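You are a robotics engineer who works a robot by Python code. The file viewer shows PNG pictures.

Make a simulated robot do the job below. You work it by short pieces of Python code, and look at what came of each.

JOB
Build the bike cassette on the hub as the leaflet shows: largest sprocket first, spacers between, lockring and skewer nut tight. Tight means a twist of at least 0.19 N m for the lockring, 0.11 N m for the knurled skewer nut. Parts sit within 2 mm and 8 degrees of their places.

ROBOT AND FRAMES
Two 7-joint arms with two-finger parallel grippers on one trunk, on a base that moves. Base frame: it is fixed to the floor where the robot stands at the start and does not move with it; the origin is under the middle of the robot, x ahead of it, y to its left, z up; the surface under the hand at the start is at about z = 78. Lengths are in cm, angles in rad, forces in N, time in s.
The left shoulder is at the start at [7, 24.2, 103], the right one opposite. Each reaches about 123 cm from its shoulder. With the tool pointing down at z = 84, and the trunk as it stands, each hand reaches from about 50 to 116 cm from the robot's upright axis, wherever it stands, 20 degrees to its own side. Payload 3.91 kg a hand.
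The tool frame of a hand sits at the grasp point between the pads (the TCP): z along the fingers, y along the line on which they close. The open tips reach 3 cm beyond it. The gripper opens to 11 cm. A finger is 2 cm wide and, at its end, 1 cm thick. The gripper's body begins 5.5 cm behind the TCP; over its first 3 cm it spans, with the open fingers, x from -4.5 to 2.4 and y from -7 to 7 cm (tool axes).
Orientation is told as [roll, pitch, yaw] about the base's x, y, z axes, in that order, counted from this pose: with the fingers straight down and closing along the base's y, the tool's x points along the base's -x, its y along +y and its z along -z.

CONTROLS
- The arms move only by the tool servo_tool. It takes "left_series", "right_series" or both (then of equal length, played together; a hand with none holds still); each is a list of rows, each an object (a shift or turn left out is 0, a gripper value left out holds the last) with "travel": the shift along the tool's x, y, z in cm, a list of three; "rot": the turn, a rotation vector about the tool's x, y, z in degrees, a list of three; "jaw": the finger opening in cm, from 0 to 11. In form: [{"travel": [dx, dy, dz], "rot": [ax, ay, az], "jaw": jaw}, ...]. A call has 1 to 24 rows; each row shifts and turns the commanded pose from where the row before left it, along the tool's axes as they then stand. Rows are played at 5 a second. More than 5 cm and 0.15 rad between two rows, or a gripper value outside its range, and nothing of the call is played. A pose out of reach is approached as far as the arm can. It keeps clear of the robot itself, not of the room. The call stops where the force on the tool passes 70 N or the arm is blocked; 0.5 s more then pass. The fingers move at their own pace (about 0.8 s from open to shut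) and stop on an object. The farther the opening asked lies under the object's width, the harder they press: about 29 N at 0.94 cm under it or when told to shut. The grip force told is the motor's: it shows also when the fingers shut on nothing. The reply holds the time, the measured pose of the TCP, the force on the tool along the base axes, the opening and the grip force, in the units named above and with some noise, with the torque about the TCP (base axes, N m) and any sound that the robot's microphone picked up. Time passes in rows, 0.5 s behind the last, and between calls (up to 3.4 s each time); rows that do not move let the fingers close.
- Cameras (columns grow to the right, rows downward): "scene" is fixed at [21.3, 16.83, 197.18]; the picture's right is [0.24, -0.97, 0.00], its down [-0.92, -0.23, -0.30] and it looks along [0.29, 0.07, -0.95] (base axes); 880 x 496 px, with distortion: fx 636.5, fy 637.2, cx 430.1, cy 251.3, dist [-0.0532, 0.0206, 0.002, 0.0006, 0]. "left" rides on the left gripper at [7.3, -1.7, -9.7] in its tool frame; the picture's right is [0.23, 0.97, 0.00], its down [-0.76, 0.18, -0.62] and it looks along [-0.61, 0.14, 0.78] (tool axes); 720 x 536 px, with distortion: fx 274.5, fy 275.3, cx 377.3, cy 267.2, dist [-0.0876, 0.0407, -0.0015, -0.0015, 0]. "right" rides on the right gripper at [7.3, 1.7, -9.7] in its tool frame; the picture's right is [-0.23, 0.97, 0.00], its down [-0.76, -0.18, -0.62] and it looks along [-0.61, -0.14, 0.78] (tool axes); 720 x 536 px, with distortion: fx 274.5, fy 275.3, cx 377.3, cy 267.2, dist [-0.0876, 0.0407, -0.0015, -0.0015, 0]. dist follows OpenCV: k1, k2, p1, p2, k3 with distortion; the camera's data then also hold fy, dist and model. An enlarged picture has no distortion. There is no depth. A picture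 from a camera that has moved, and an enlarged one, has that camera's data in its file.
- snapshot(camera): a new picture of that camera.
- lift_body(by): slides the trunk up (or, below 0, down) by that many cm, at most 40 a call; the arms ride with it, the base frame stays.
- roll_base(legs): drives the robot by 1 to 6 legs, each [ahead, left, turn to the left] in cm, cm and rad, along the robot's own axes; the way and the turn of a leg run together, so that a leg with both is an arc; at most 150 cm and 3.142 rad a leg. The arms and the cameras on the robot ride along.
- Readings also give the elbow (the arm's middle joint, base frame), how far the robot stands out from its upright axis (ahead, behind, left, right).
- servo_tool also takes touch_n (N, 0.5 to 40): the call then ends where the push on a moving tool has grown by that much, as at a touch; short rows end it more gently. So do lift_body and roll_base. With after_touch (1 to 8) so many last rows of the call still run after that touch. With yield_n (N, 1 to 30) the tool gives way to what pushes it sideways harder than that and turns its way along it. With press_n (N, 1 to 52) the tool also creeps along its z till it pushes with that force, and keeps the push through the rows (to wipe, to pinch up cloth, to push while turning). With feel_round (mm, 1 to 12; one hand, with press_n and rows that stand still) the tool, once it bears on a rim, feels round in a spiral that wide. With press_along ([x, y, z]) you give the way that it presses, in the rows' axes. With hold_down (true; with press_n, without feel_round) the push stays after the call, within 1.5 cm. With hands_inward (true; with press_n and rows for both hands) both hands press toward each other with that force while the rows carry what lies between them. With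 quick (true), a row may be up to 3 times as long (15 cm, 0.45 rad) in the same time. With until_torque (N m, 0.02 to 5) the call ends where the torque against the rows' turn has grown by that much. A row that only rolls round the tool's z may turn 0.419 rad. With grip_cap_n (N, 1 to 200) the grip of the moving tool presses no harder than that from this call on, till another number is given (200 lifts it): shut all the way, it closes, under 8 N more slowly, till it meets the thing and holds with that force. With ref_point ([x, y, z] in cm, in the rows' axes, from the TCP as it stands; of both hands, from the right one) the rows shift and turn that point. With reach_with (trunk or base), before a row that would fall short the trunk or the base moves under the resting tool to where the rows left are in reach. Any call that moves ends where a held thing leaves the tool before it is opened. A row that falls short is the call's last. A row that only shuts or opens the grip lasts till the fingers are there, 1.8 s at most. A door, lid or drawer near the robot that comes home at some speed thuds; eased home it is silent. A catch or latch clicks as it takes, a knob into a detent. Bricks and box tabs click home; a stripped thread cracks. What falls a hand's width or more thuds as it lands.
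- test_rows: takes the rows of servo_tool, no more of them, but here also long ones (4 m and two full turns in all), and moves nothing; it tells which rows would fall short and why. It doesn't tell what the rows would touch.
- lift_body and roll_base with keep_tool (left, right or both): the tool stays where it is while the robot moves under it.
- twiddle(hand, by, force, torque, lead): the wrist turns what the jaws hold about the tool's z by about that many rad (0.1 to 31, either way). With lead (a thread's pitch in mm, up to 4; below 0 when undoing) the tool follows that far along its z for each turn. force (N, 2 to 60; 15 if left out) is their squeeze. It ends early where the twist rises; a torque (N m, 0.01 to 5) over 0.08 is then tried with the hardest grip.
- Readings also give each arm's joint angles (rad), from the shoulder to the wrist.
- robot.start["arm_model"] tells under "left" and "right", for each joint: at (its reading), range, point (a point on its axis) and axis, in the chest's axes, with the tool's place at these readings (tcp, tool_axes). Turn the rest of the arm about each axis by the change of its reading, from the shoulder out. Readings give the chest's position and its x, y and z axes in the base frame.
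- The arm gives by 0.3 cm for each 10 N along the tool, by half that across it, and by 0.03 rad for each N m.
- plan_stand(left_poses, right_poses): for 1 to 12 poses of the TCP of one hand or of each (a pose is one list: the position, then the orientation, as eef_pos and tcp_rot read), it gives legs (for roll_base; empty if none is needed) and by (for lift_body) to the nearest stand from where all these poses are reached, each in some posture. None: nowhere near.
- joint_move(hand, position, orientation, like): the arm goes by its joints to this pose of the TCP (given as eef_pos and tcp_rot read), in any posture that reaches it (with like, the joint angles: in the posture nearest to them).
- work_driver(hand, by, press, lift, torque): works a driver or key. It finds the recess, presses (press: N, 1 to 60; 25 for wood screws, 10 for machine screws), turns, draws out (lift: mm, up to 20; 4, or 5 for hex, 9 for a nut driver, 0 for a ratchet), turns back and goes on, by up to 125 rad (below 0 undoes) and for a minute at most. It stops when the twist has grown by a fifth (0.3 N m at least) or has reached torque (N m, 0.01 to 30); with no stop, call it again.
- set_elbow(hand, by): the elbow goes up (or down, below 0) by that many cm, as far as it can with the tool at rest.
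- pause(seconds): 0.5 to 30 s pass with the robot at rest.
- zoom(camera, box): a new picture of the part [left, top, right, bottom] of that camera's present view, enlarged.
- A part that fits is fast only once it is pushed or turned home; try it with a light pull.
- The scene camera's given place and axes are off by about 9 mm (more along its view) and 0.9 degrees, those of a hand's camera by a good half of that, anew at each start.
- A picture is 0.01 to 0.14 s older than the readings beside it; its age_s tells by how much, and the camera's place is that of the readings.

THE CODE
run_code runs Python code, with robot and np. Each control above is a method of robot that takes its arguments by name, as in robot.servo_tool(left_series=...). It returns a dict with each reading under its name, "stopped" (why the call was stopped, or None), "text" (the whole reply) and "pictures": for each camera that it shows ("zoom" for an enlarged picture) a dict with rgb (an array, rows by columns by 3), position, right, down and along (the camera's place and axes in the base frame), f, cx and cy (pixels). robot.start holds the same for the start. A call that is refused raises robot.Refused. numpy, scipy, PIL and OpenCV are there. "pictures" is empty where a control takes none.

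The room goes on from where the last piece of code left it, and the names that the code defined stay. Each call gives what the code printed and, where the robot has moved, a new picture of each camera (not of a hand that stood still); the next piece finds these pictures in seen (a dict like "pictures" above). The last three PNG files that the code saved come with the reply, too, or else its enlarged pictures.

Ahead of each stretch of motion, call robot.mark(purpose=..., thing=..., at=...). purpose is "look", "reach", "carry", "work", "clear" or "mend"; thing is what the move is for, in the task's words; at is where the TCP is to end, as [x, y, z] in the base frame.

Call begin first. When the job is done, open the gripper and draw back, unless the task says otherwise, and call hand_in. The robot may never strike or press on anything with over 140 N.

Request:
begin()

```text
The code runs in /workdir/runs/start0.
time: 0.0
left_eef_pos: [59.32, 55.3, 122.85]
left_tcp_rot: [0.0, -0.001, 0.001]
left_wrist_force: [-0.2, 0.0, -0.6]
left_moment: [0.0, 0.01, 0.01]
left_width: 11.0
left_grip_force: 0.0
left_joint angles: [2.611, 1.258, -2.04, 1.775, 1.979, -2.019, 0.538]
left_elbow: [18.35, 74.64, 119.3]
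right_eef_pos: [80.97, -18.8, 99.98]
right_tcp_rot: [-0.002, -0.001, 0.0]
right_wrist_force: [0.4, 0.3, 0.5]
right_moment: [-0.03, 0.0, 0.01]
right_width: 11.01
right_grip_force: 0.1
right_joint angles: [1.422, 0.651, -1.042, 1.679, 1.485, -2.014, 0.976]
right_elbow: [51.69, -54.36, 98.14]
trunk travel left (down, up): [-47.5, 46.5]
robot x, y, heading: [0.03, -0.18, 0.004]
stands out: [87.5, 27.0, 83.7, 64.1]
chest position: [0.93, 0.22, 102.97]
chest axes: [[1.0, 0.0, -0.0085], [0.0, 1.0, -0.0022], [0.0085, 0.0022, 1.0]]
at 0 s; pictures: scene, right, left
```

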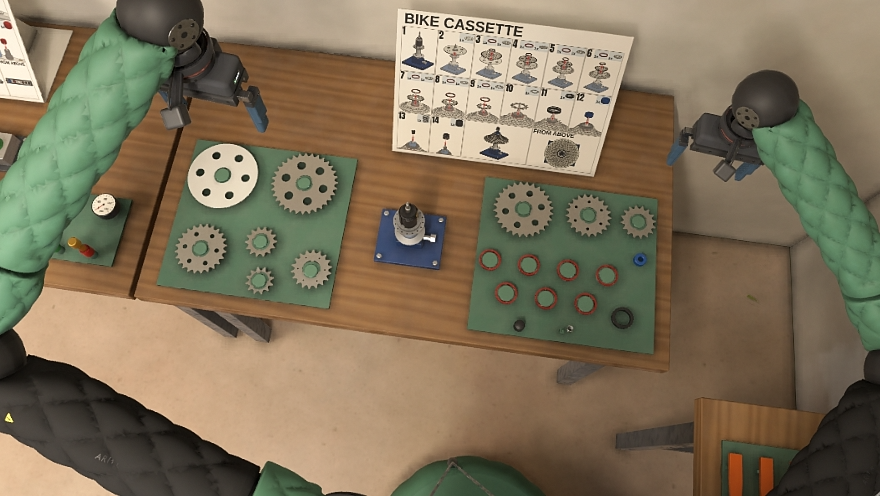

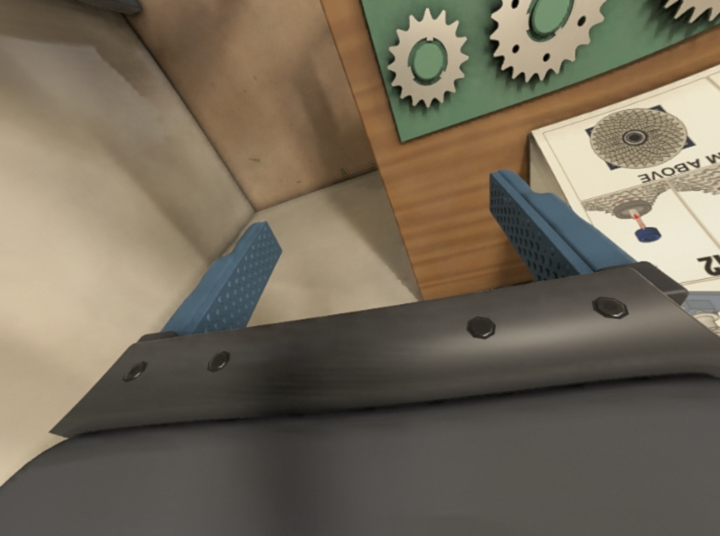

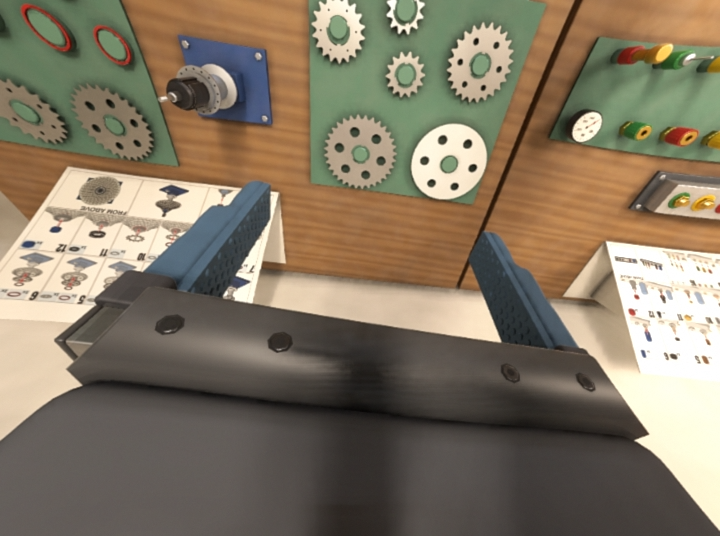

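```python
from PIL import Image
import cv2
def sv(p,name):
    Image.fromarray(np.asarray(p['rgb'] if isinstance(p,dict) else p).astype(np.uint8)).save(name)
def zm(cam,box,name=None):
    r=robot.zoom(camera=cam,box=list(map(int,box)))
    p=r['pictures']['zoom']
    if name: sv(p,name)
    return p
print(robot.start.keys())
p=zm('scene',[385,0,640,185],'a.png')
print({k:(v if k!='rgb' else v.shape) for k,v in p.items()})
p=zm('scene',[150,130,370,315],'b.png')
p=zm('scene',[460,170,670,360],'c.png')
print(robot.start['arm_model'])
```

```text
dict_keys(['stopped', 'text', 'time', 'left_eef_pos', 'left_tcp_rot', 'left_wrist_force', 'left_moment', 'left_width', 'left_grip_force', 'left_joint angles', 'left_elbow', 'right_eef_pos', 'right_tcp_rot', 'right_wrist_force', 'right_moment', 'right_width', 'right_grip_force', 'right_joint angles', 'right_elbow', 'trunk travel left (down, up)', 'robot x, y, heading', 'stands out', 'chest position', 'chest axes', 'pictures', 'arm_model'])
{'position': array([ 21.3 ,  16.83, 197.18]), 'right': array([ 0.2419, -0.9703,  0.    ]), 'down': array([-0.9245, -0.2304, -0.3037]), 'along': array([ 0.2947,  0.0734, -0.9528]), 'f': 1678.5, 'cx': 219.5, 'cy': 672.3, 'age_s': 0.042, 'rgb': (497, 880, 3)}
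{'left': {'at': [2.61101, 1.25821, -2.03977, 1.775, 1.97938, -2.0197, 0.53721], 'range': [[-1.15192, 2.96706], [-0.40143, 2.56563], [-2.56563, 2.56563], [0.03491, 2.51327], [-2.86234, 2.86234], [-2.00713, 2.00713], [-3.00197, 3.00197]], 'point': [[6.12, 15.36, 0.16], [6.12, 24.02, 0.18], [8.61, 39.45, 4.54], [17.44, 74.43, 16.6], [30.86, 70.29, 25.07], [56.9, 54.58, 40.16], [56.99, 54.6, 34.66]], 'axis': [[0.0, -1.0, -0.0022], [-0.8668, -0.0011, 0.4986], [-0.1533, -0.951, -0.2687], [0.5588, 0.1408, -0.8173], [-0.767, 0.4626, -0.4447], [-0.5115, -0.8592, -0.0117], [-0.0163, -0.0039, 0.9999]], 'slides': [False, False, False, False, False, False, False], 'tcp': [57.21, 54.66, 21.16], 'tool_axes': [[-0.9999, -0.0001, -0.0163], [-0.0002, 1.0, 0.0039], [0.0163, 0.0039, -0.9999]]}, 'right': {'at': [1.42297, 0.65153, -1.04126, 1.6797, 1.4858, -2.01341, 0.97564], 'range': [[-1.15192, 2.96706], [-0.40143, 2.56563], [-2.56563, 2.56563], [0.03491, 2.51327], [-2.86234, 2.86234], [-2.00713, 2.00713], [-3.00197, 3.00197]], 'point': [[6.12, -15.82, 0.09], [6.12, -24.48, 0.07], [18.9, -34.31, -1.74], [50.89, -54.72, -4.38], [62.01, -44.74, 2.38], [78.97, -19.38, 17.27], [79.05, -19.36, 11.77]], 'axis': [[0.0, -1.0, -0.0022], [-0.139, 0.0022, -0.9903], [0.7875, -0.6061, -0.1118], [-0.1834, -0.4037, 0.8963], [0.4994, 0.7471, 0.4387], [0.8281, -0.5604, 0.0118], [0.0162, 0.003, -0.9999]], 'slides': [False, False, False, False, False, False, False], 'tcp': [79.27, -19.32, -1.72], 'tool_axes': [[-0.9999, -0.0002, -0.0163], [-0.0002, 1.0, 0.003], [0.0162, 0.003, -0.9999]]}}
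at 0 s; pictures: a.png, b.png, c.png
```

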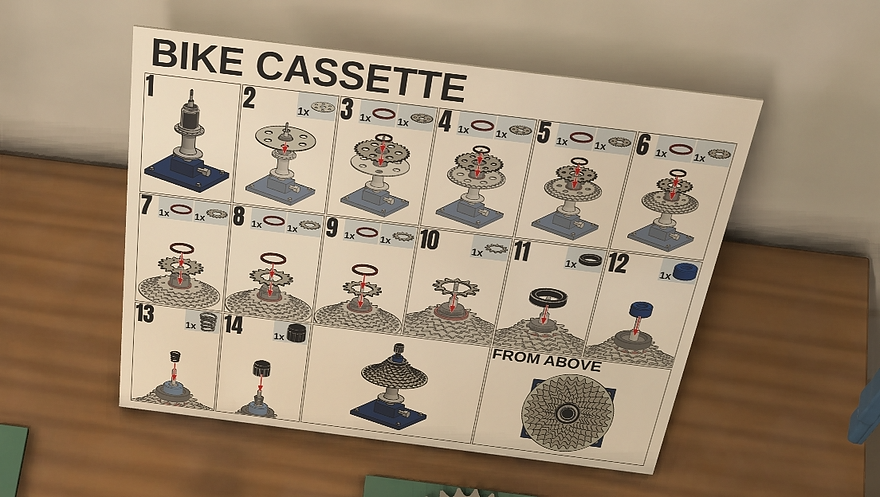

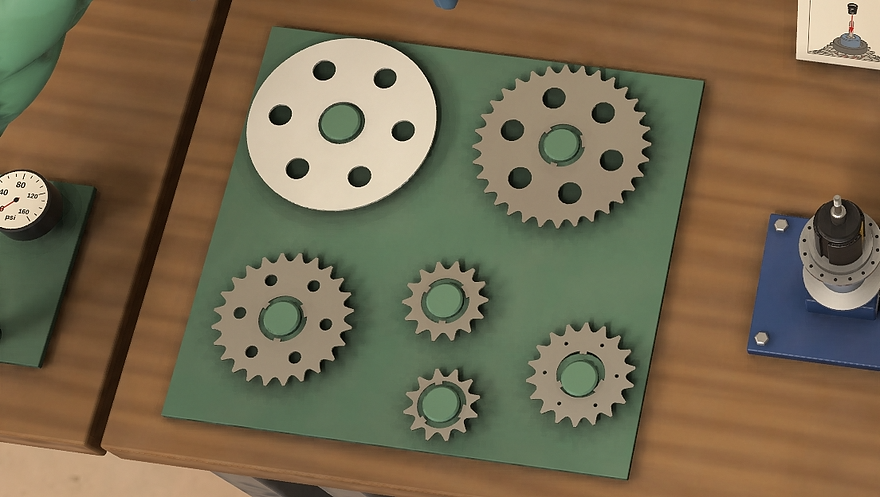

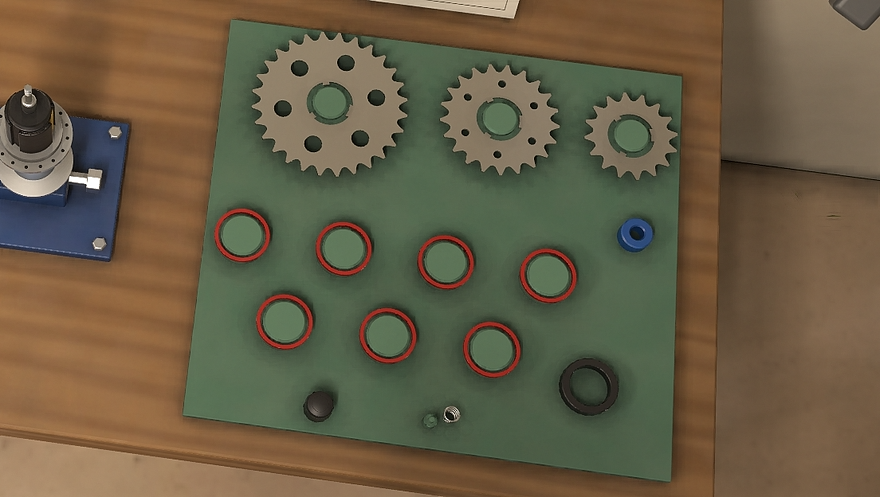

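```python
p=zm('scene',[392,20,512,95],'a.png')
p=zm('scene',[505,35,630,115],'b.png')
p=zm('scene',[388,68,508,160],'c.png')
```

```text
at 0 s; pictures: a.png, b.png, c.png
```

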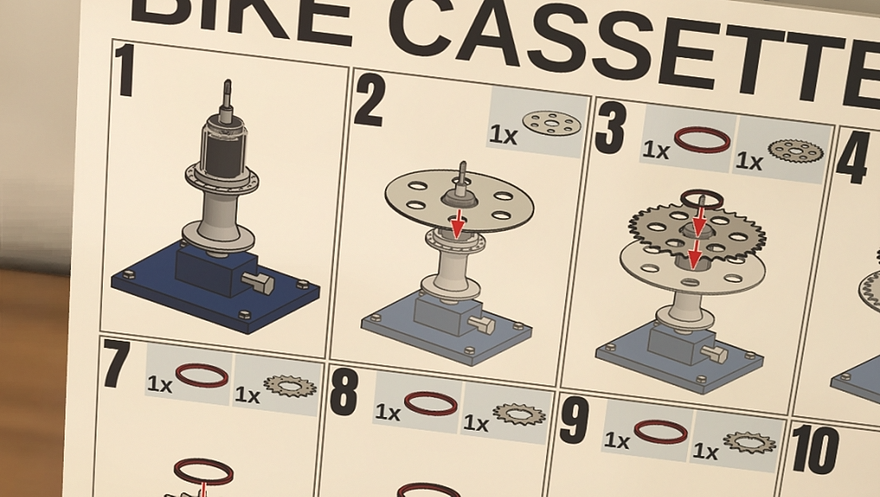

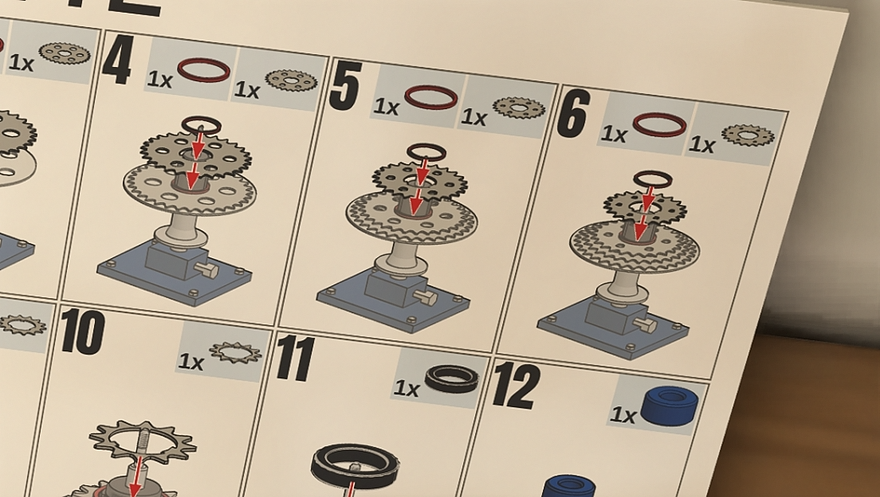

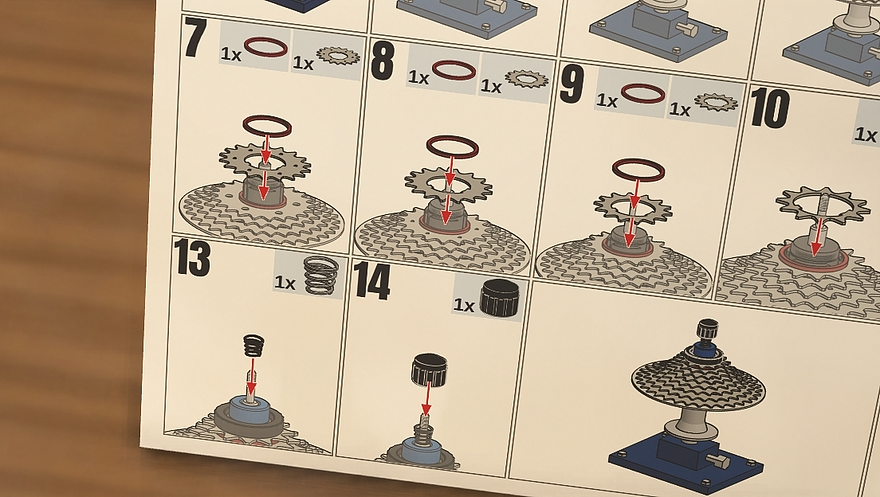

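```python
p=zm('scene',[495,80,620,178],'a.png')
p=zm('scene',[365,192,460,275],'b.png')
p=zm('scene',[500,285,650,350],'c.png')
```

```text
at 0 s; pictures: a.png, b.png, c.png
```

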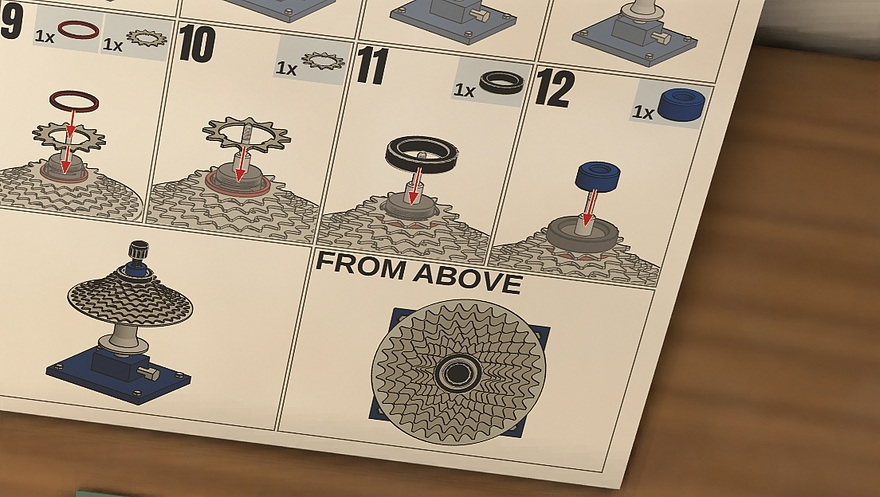

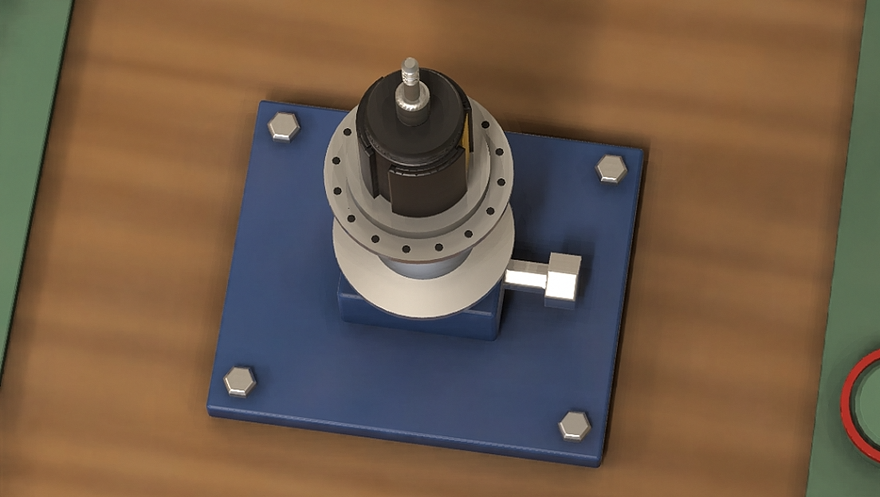

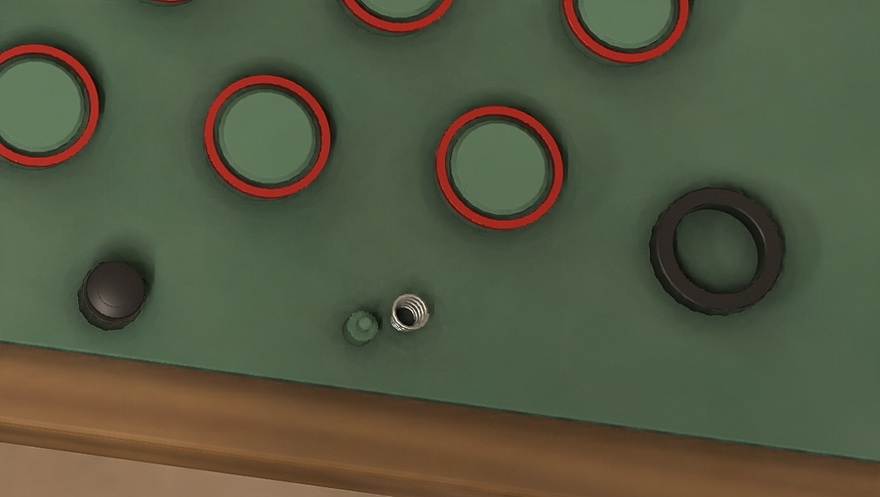

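```python
ctr={'disc':(222,176),'L32':(305,183),'L24':(200,248),'L14':(261,241),'L12':(260,280),'L18':(311,269),'R28':(523,209),'R21':(588,215),'R16':(638,221)}
def sq(cam,c,h):
    p=zm(cam,[c[0]-h*880/497,c[1]-h,c[0]+h*880/497,c[1]+h]); return p
ims=[]
Z={}
for k,c in ctr.items():
    p=sq('scene',c,41); Z[k]=p
    ims.append(p['rgb'][:,440-248:440+248])
print(p['f'],p['rgb'].shape)
sv(np.vstack([np.hstack(ims[0:2]),np.hstack(ims[2:4])]),'a.png')
sv(np.vstack([np.hstack(ims[4:6]),np.hstack(ims[6:8])]),'b.png')
q=sq('scene',(565,328),41)
sv(np.hstack([ims[8],q['rgb'][:,440-248:440+248]]),'c.png')
```

```text
3797.3 (497, 880, 3)
at 0 s; pictures: a.png, b.png, c.png
```

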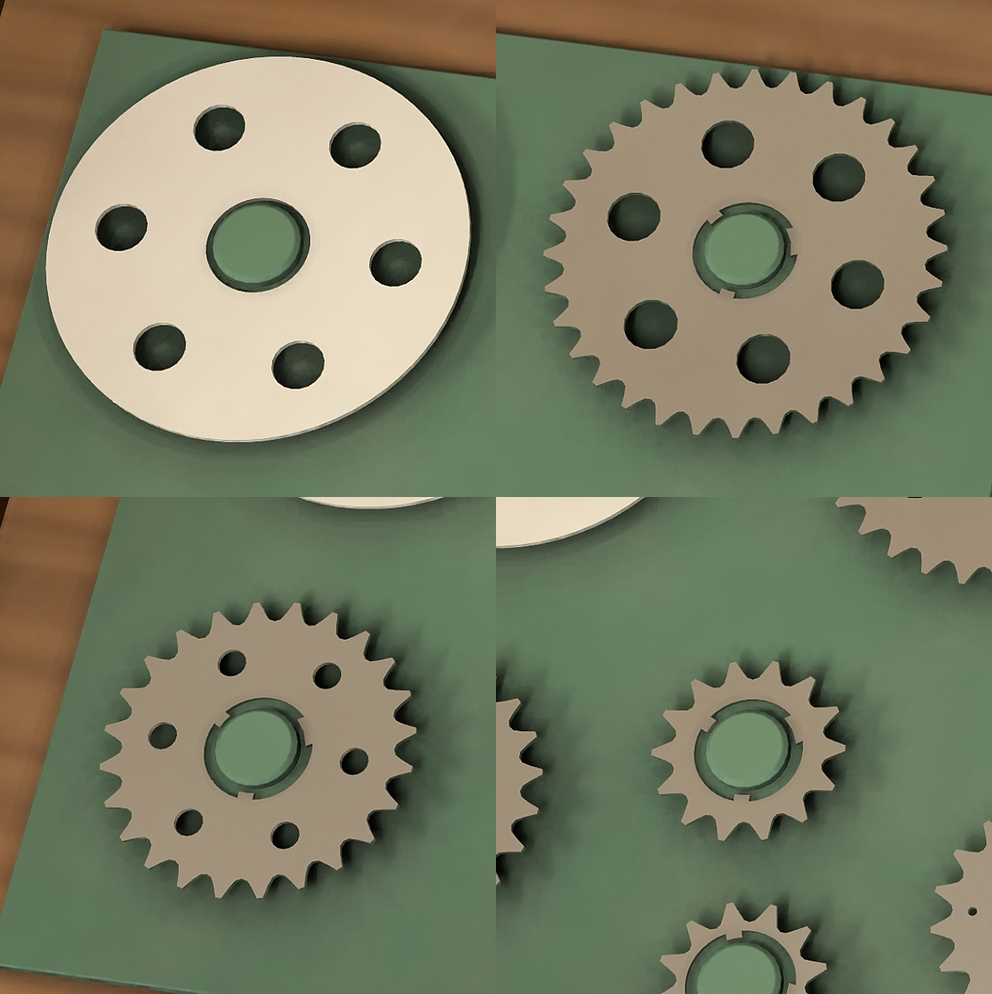

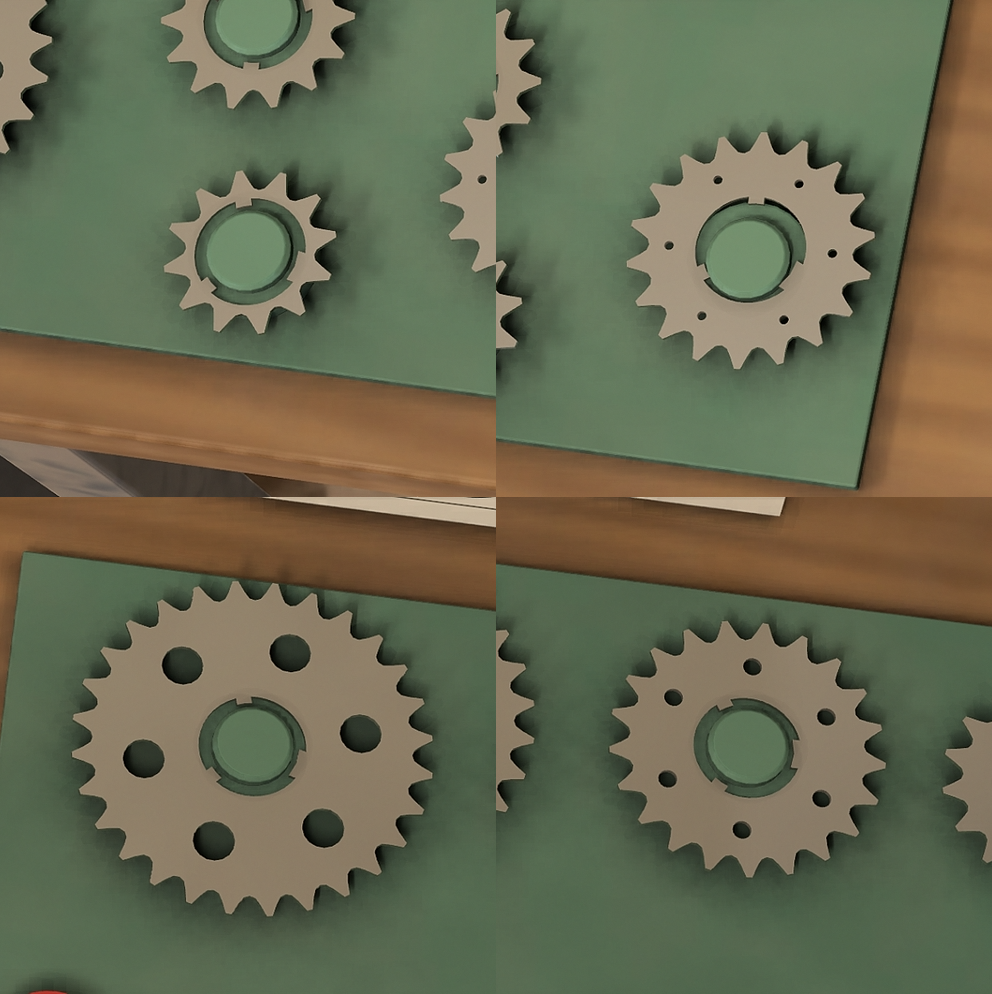

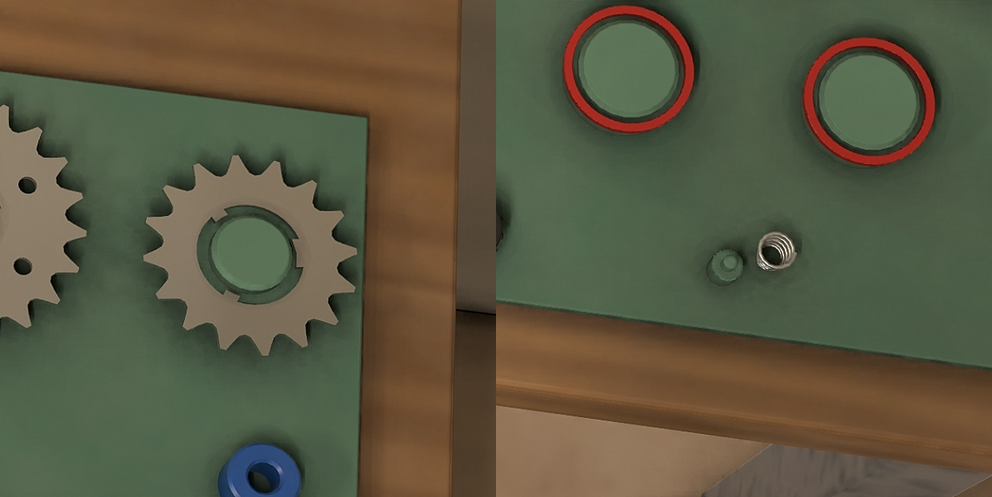

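```python
S0=robot.start['pictures']
for k,p in S0.items(): print(k,{a:(b if a!='rgb' else b.shape) for a,b in p.items()})
L1=zm('left',[145,25,285,135],'a.png')
L2=zm('left',[290,0,550,210],'b.png')
R1=zm('right',[370,0,720,150],'c.png')
for p in (L1,L2,R1): print({a:(b if a!='rgb' else b.shape) for a,b in p.items()})
```

```text
scene {'position': array([ 21.3 ,  16.83, 197.18]), 'right': array([ 0.2419, -0.9703,  0.    ]), 'down': array([-0.9245, -0.2304, -0.3037]), 'along': array([ 0.2947,  0.0734, -0.9528]), 'f': 636.5, 'cx': 430.1, 'cy': 251.3, 'fy': 637.2, 'dist': array([-0.0532,  0.0206,  0.002 ,  0.0006,  0.    ]), 'model': 'radial', 'age_s': 0.042, 'rgb': (496, 880, 3)}
right {'position': array([ 73.77, -17.09, 109.62]), 'right': array([ 2.263e-01,  9.741e-01, -5.000e-04]), 'down': array([ 0.7618, -0.1767,  0.6233]), 'along': array([ 0.607 , -0.1414, -0.782 ]), 'f': 274.5, 'cx': 377.3, 'cy': 267.2, 'fy': 275.3, 'dist': array([-0.0876,  0.0407, -0.0015, -0.0015,  0.    ]), 'model': 'radial', 'age_s': 0.025, 'rgb': (536, 720, 3)}
left {'position': array([ 52.07,  53.55, 132.54]), 'right': array([-2.268e-01,  9.739e-01,  1.000e-04]), 'down': array([0.7638, 0.1778, 0.6206]), 'along': array([ 0.6043,  0.1408, -0.7842]), 'f': 274.5, 'cx': 377.3, 'cy': 267.2, 'fy': 275.3, 'dist': array([-0.0876,  0.0407, -0.0015, -0.0015,  0.    ]), 'model': 'radial', 'age_s': 0.03, 'rgb': (536, 720, 3)}
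{'position': array([ 52.07,  53.55, 132.54]), 'right': array([-2.268e-01,  9.739e-01,  1.000e-04]), 'down': array([0.7638, 0.1778, 0.6206]), 'along': array([ 0.6043,  0.1408, -0.7842]), 'f': 1267.5, 'cx': 1137.2, 'cy': 1162.8, 'age_s': 0.03, 'rgb': (540, 720, 3)}
{'position': array([ 52.07,  53.55, 132.54]), 'right': array([-2.268e-01,  9.739e-01,  1.000e-04]), 'down': array([0.7638, 0.1778, 0.6206]), 'along': array([ 0.6043,  0.1408, -0.7842]), 'f': 670.5, 'cx': 249.5, 'cy': 679.9, 'age_s': 0.03, 'rgb': (540, 720, 3)}
{'position': array([ 73.77, -17.09, 109.62]), 'right': array([ 2.263e-01,  9.741e-01, -5.000e-04]), 'down': array([ 0.7618, -0.1767,  0.6233]), 'along': array([ 0.607 , -0.1414, -0.782 ]), 'f': 549.0, 'cx': 14.6, 'cy': 574.0, 'age_s': 0.025, 'rgb': (540, 720, 3)}
at 0 s; pictures: a.png, b.png, c.png
```

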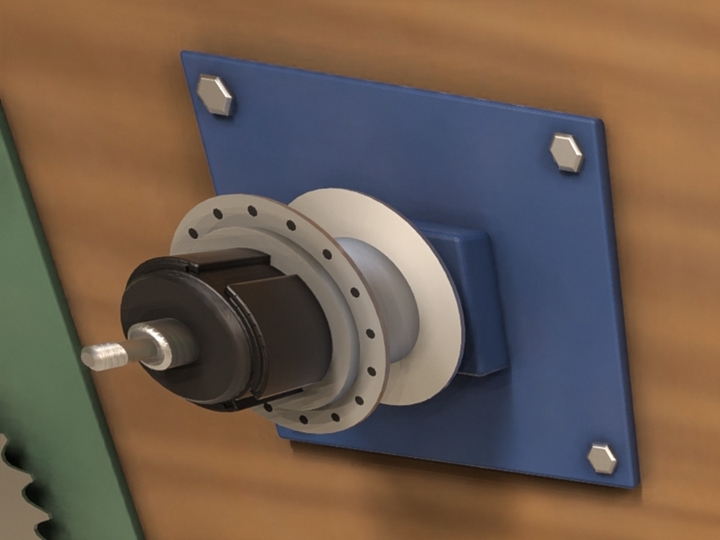

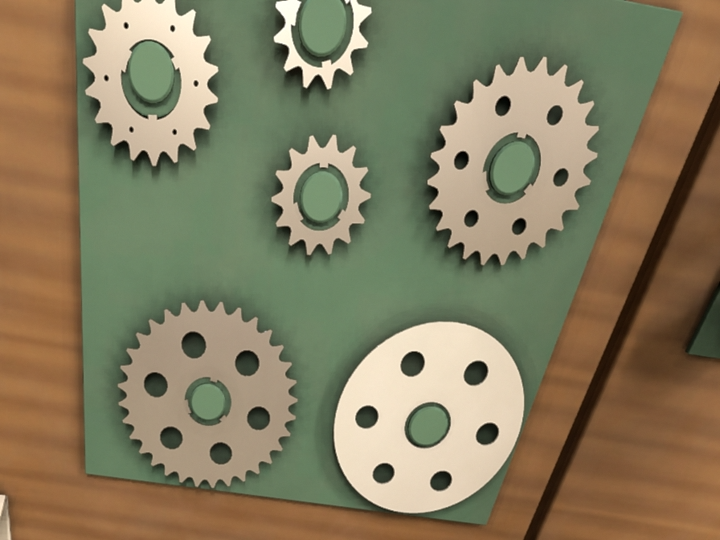

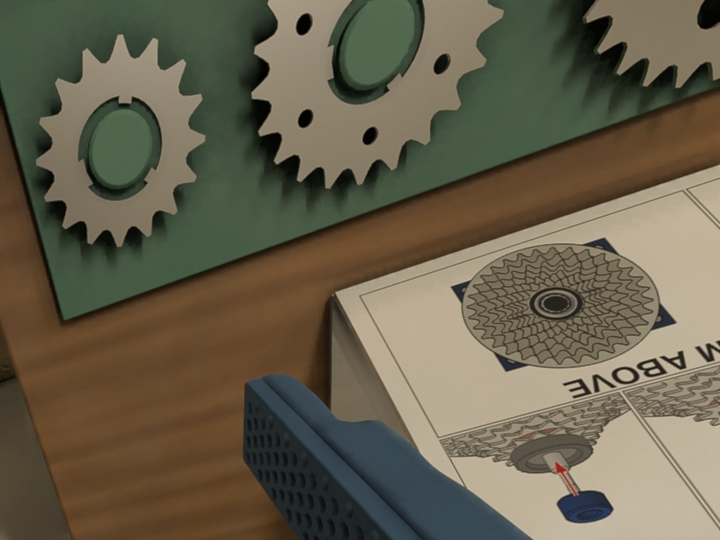

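```python
src=r'''
import numpy as np, cv2
from PIL import Image
from scipy.spatial.transform import Rotation as Rot
from scipy.optimize import least_squares
CORR={'scene':np.zeros(6),'left':np.zeros(6),'right':np.zeros(6)}
def camRT(p,corr=None):
    R=np.array([p['right'],p['down'],p['along']],float).T
    U,_,Vt=np.linalg.svd(R); R=U@Vt
    t=np.array(p['position'],float)
    c=CORR[p['cam']] if corr is None else corr
    return R@Rot.from_rotvec(c[3:]).as_matrix(), t+R@c[:3]
def Kof(p):
    return np.array([[p['f'],0,p['cx']],[0,p.get('fy',p['f']),p['cy']],[0,0,1.]]), np.array(p.get('dist',np.zeros(5)),float)
def proj(p,X,corr=None):
    R,t=camRT(p,corr); X=np.asarray(X,float); sh=X.shape[:-1]
    c=(X.reshape(-1,3)-t)@R
    K,d=Kof(p)
    x=c[:,0]/c[:,2]; y=c[:,1]/c[:,2]; r2=x*x+y*y
    k=1+d[0]*r2+d[1]*r2*r2
    xd=x*k+2*d[2]*x*y+d[3]*(r2+2*x*x); yd=y*k+d[2]*(r2+2*y*y)+2*d[3]*x*y
    return np.stack([K[0,0]*xd+K[0,2],K[1,1]*yd+K[1,2]],-1).reshape(*sh,2)
def rays(p,uv,corr=None):
    R,t=camRT(p,corr); K,d=Kof(p)
    uv=np.asarray(uv,float).reshape(-1,1,2)
    n=cv2.undistortPointsIter(uv,K,d,None,None,(3,50,1e-10)).reshape(-1,2)
    D=np.c_[n,np.ones(len(n))]@R.T
    return t,D/np.linalg.norm(D,axis=1)[:,None]
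def onz(p,uv,z,corr=None):
    t,D=rays(p,uv,corr); X=t+D*((z-t[2])/D[:,2])[:,None]
    return X[0] if np.ndim(uv)==1 else X
def tri(obs):
    A=np.zeros((3,3));b=np.zeros(3);L=[]
    for p,uv in obs:
        t,D=rays(p,uv);d=D[0];M=np.eye(3)-np.outer(d,d);A+=M;b+=M@t;L.append((M,t))
    X=np.linalg.solve(A,b)
    return X,[round(float(np.linalg.norm(M@(X-t))),3) for M,t in L]
def rect(p,c,z,h,n=500):
    # top view: up = +x, left = +y
    g=(np.arange(n)+.5)/n*2*h-h
    X=np.stack([c[0]-g[:,None]+0*g[None,:],c[1]-g[None,:]+0*g[:,None],np.full((n,n),z)],-1)
    uv=proj(p,X).astype(np.float32)
    return cv2.remap(np.ascontiguousarray(p['rgb']),uv[...,0],uv[...,1],cv2.INTER_CUBIC)
def sv(p,name):
    Image.fromarray(np.asarray(p['rgb'] if isinstance(p,dict) else p).astype(np.uint8)).save(name)
'''
exec(src)
def zm(cam,box,name=None):
    r=robot.zoom(camera=cam,box=[int(round(b)) for b in box])
    p=dict(r['pictures']['zoom']); p['cam']=cam
    if name: sv(p,name)
    return p
def snap(cam):
    r=robot.snapshot(camera=cam); p=dict(r['pictures'][cam]); p['cam']=cam; return p
for k in S0: S0[k]['cam']=k
for p in Z.values(): p['cam']='scene'
L1['cam']=L2['cam']='left'; R1['cam']='right'
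H1=zm('scene',[365,192,460,275])
pairs={'tip':((410,65),(92,356)),'boltFL':((284,125),(603,460)),'boltNL':((239,380),(568,153)),'boltNR':((575,425),(212,94)),'axle':((412,95),(148,345))}
for k,(a,b) in pairs.items(): print(k,tri([(H1,a),(L1,b)]))
A=zm('scene',[150,130,370,315])
pairs={'matFR':((704,80),(86,473)),'matFL':((272,27),(487,523)),'matNL':((163,414),(682,13)),'discpeg':((340,122),(428,425)),'32peg':((560,145),(208,402)),'dischole':((324,70),(441,481)),'32hole':((553,98),(220,453)),'24hole':((271,280),(519,226)),'24peg':((281,319),(513,167)),'18peg':((578,378),(151,70))}
for k,(a,b) in pairs.items(): print(k,tri([(A,a),(L2,b)]))
```

```text
tip (array([60.57832646, 30.30325139, 96.77881095]), [0.734, 0.734])
boltFL (array([64.47459883, 36.21372949, 78.67120998]), [0.791, 0.791])
boltNL (array([55.551368  , 35.25775304, 78.23427432]), [0.725, 0.725])
boltNR (array([56.56758569, 24.25825409, 78.78947676]), [0.714, 0.714])
axle (array([60.55783016, 30.29527371, 94.5632173 ]), [0.755, 0.755])
matFR (array([74.54650356, 45.26951828, 78.81333111]), [0.797, 0.797])
matFL (array([80.37676617, 91.21386614, 54.76555237]), [0.766, 0.766])
matNL (array([39.42806267, 78.35244452, 73.7625879 ]), [0.035, 0.035])
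discpeg (array([66.40303391, 73.60591035, 72.50522127]), [0.767, 0.767])
32peg (array([66.69321309, 54.13528928, 78.92399118]), [0.911, 0.911])
dischole (array([71.39222804, 77.46189244, 70.48036796]), [0.857, 0.857])
32hole (array([70.02156703, 55.68808992, 79.70833753]), [0.914, 0.914])
24hole (array([51.74859717, 74.18184244, 73.08531226]), [0.308, 0.308])
24peg (array([48.71875674, 71.8437793 , 74.11122429]), [0.324, 0.324])
18peg (array([49.22691751, 47.32327335, 78.127107  ]), [0.666, 0.666])
at 0 s; pictures: 024_zoom.png, 025_zoom.png
```

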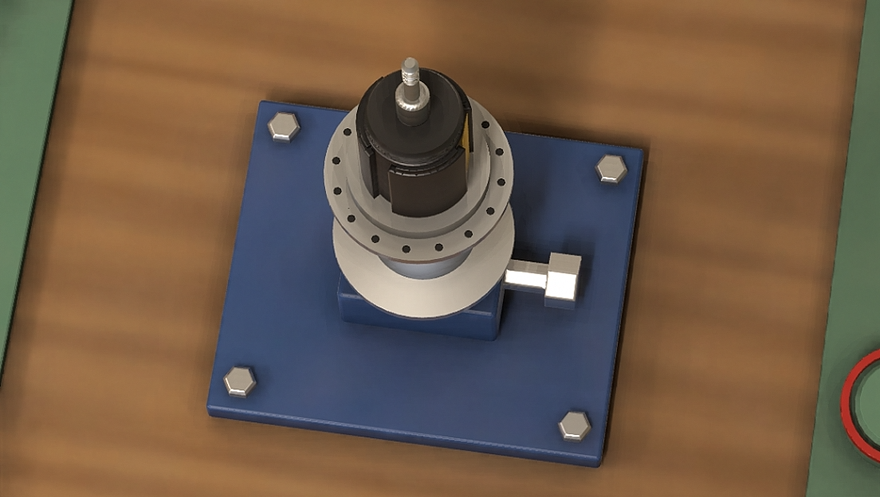

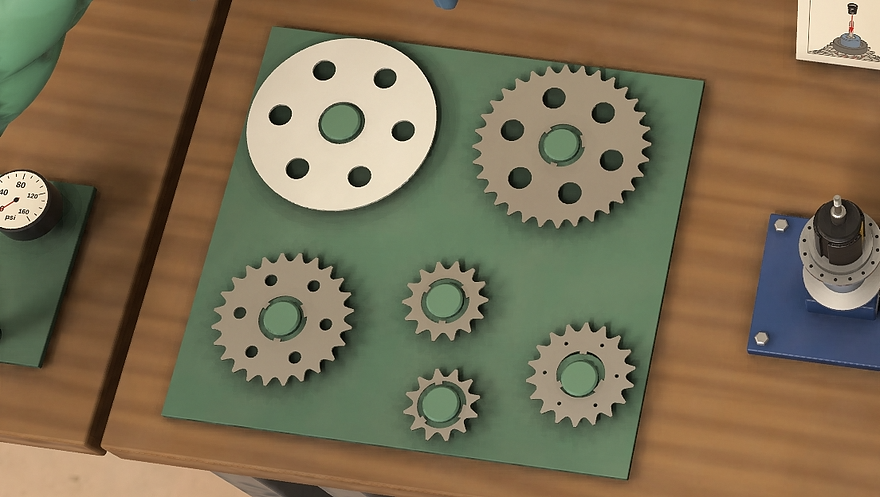

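```python
B=zm('scene',[460,170,670,360])
def grid(im,c,h,step=5):
    im=im.copy(); n=im.shape[0]
    for x in np.arange(np.ceil((c[0]-h)/step)*step,c[0]+h,step):
        r=int((c[0]+h-x)/(2*h)*n); cv2.line(im,(0,r),(n,r),(255,255,0),1); cv2.putText(im,'%g'%x,(2,r-2),0,.45,(255,255,255),1)
    for y in np.arange(np.ceil((c[1]-h)/step)*step,c[1]+h,step):
        r=int((c[1]+h-y)/(2*h)*n); cv2.line(im,(r,0),(r,n),(255,255,0),1); cv2.putText(im,'%g'%y,(r+2,12),0,.45,(255,255,255),1)
    return im
sv(grid(rect(A,(58,60),79.5,20,900),(58,60),20),'a.png')
sv(grid(rect(B,(60,2),79.5,20,900),(60,2),20),'b.png')
sv(grid(rect(S0['left'],(58,60),79.5,20,900),(58,60),20),'c.png')
```

```text
at 0 s; pictures: a.png, b.png, c.png
```

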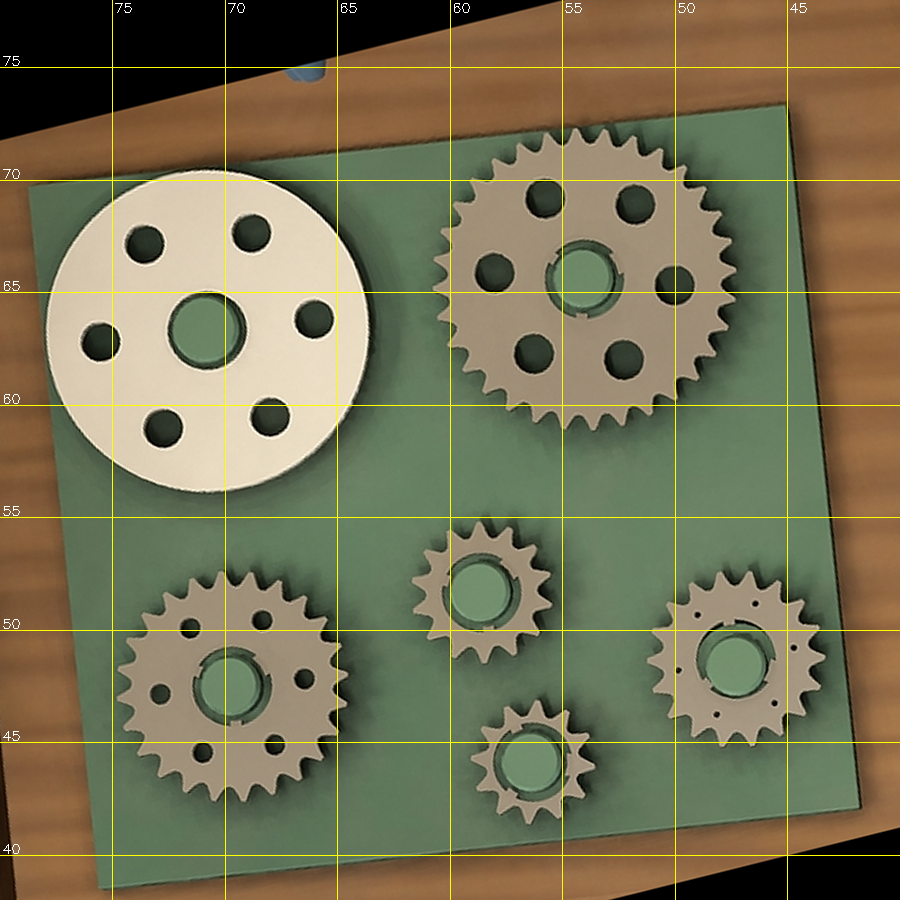

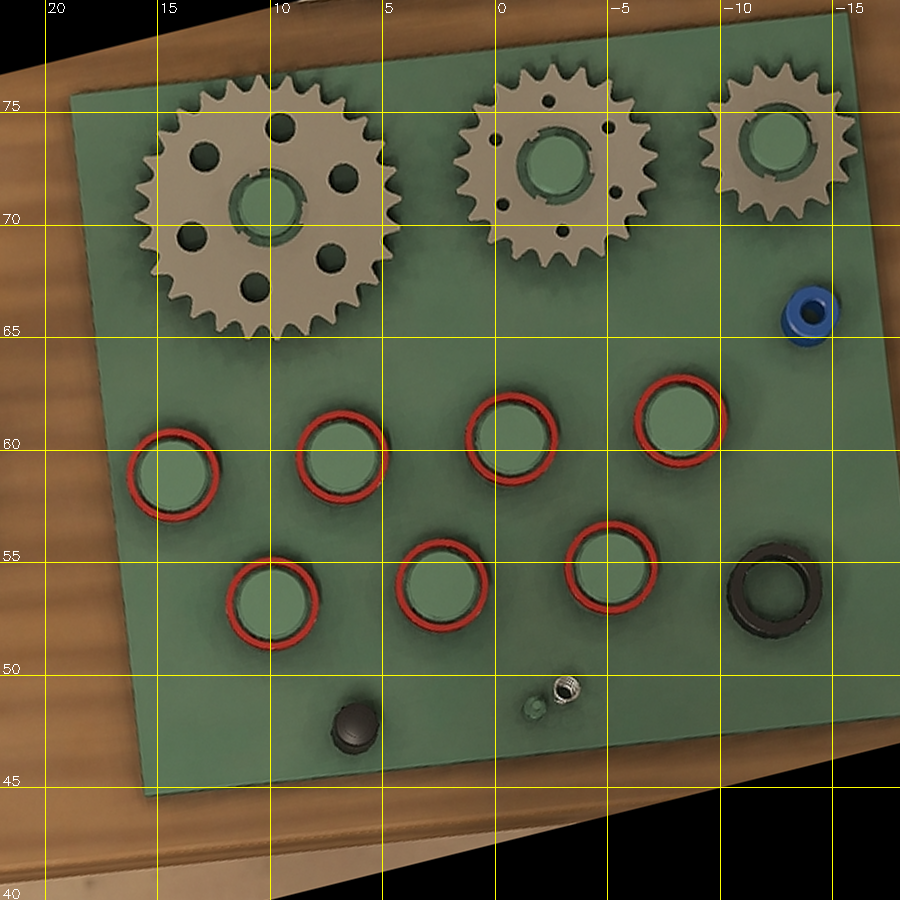

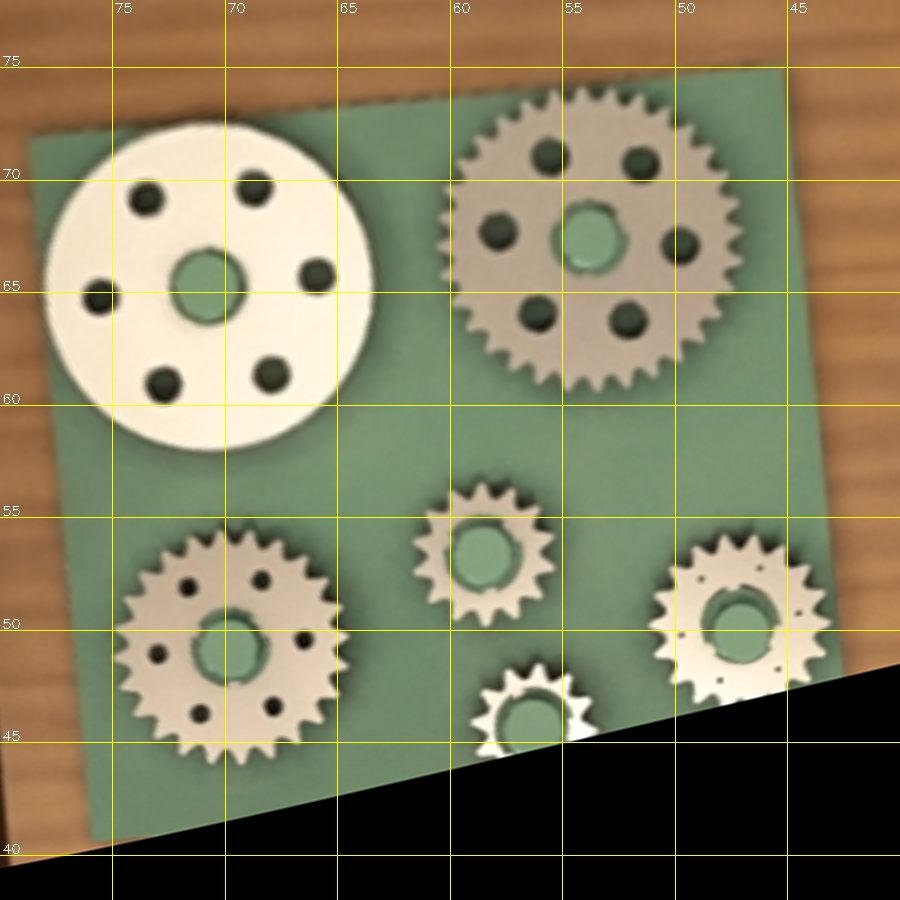

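```python
h=np.pi/2
Lp=[[64.5,70.7+7,82,0,0,-h],[66.5,54+7,82,0,0,-h],[71.5,10+6,82,0,0,-h],[61,30.3+7,102,0,0,-h],[61,30.3+7,91,0,0,-h],[48.5,69.7,82,0,0,0],[45,56.5,82,0,0,0],[49.5,47.2,82,0,0,0],[61,30.3,102,0,0,0]]
Rp=[[64.5,70.7-7,82,0,0,h],[66.5,54-7,82,0,0,h],[71.5,10-6,82,0,0,h],[61,30.3-7,102,0,0,h],[61,30.3-7,91,0,0,h],[74,-12.5,82,0,0,0],[48.5,6,82,0,0,0],[54,-12.5,82,0,0,0],[61,30.3,102,0,0,0]]
r=robot.plan_stand(left_poses=Lp,right_poses=Rp); print(r)
F1=zm('left',[170,170,300,290],'a.png')
F2=zm('left',[440,220,590,350],'b.png')
H2=zm('scene',[385,198,435,252],'c.png')
```

```text
{'stopped': None, 'text': 'legs: [[0.0, 15.0, 0.0]]\nby: 0.0', 'legs': [[0.0, 15.0, 0.0]], 'by': 0.0, 'pictures': {}}
at 0 s; pictures: scene, a.png, b.png, c.png
```

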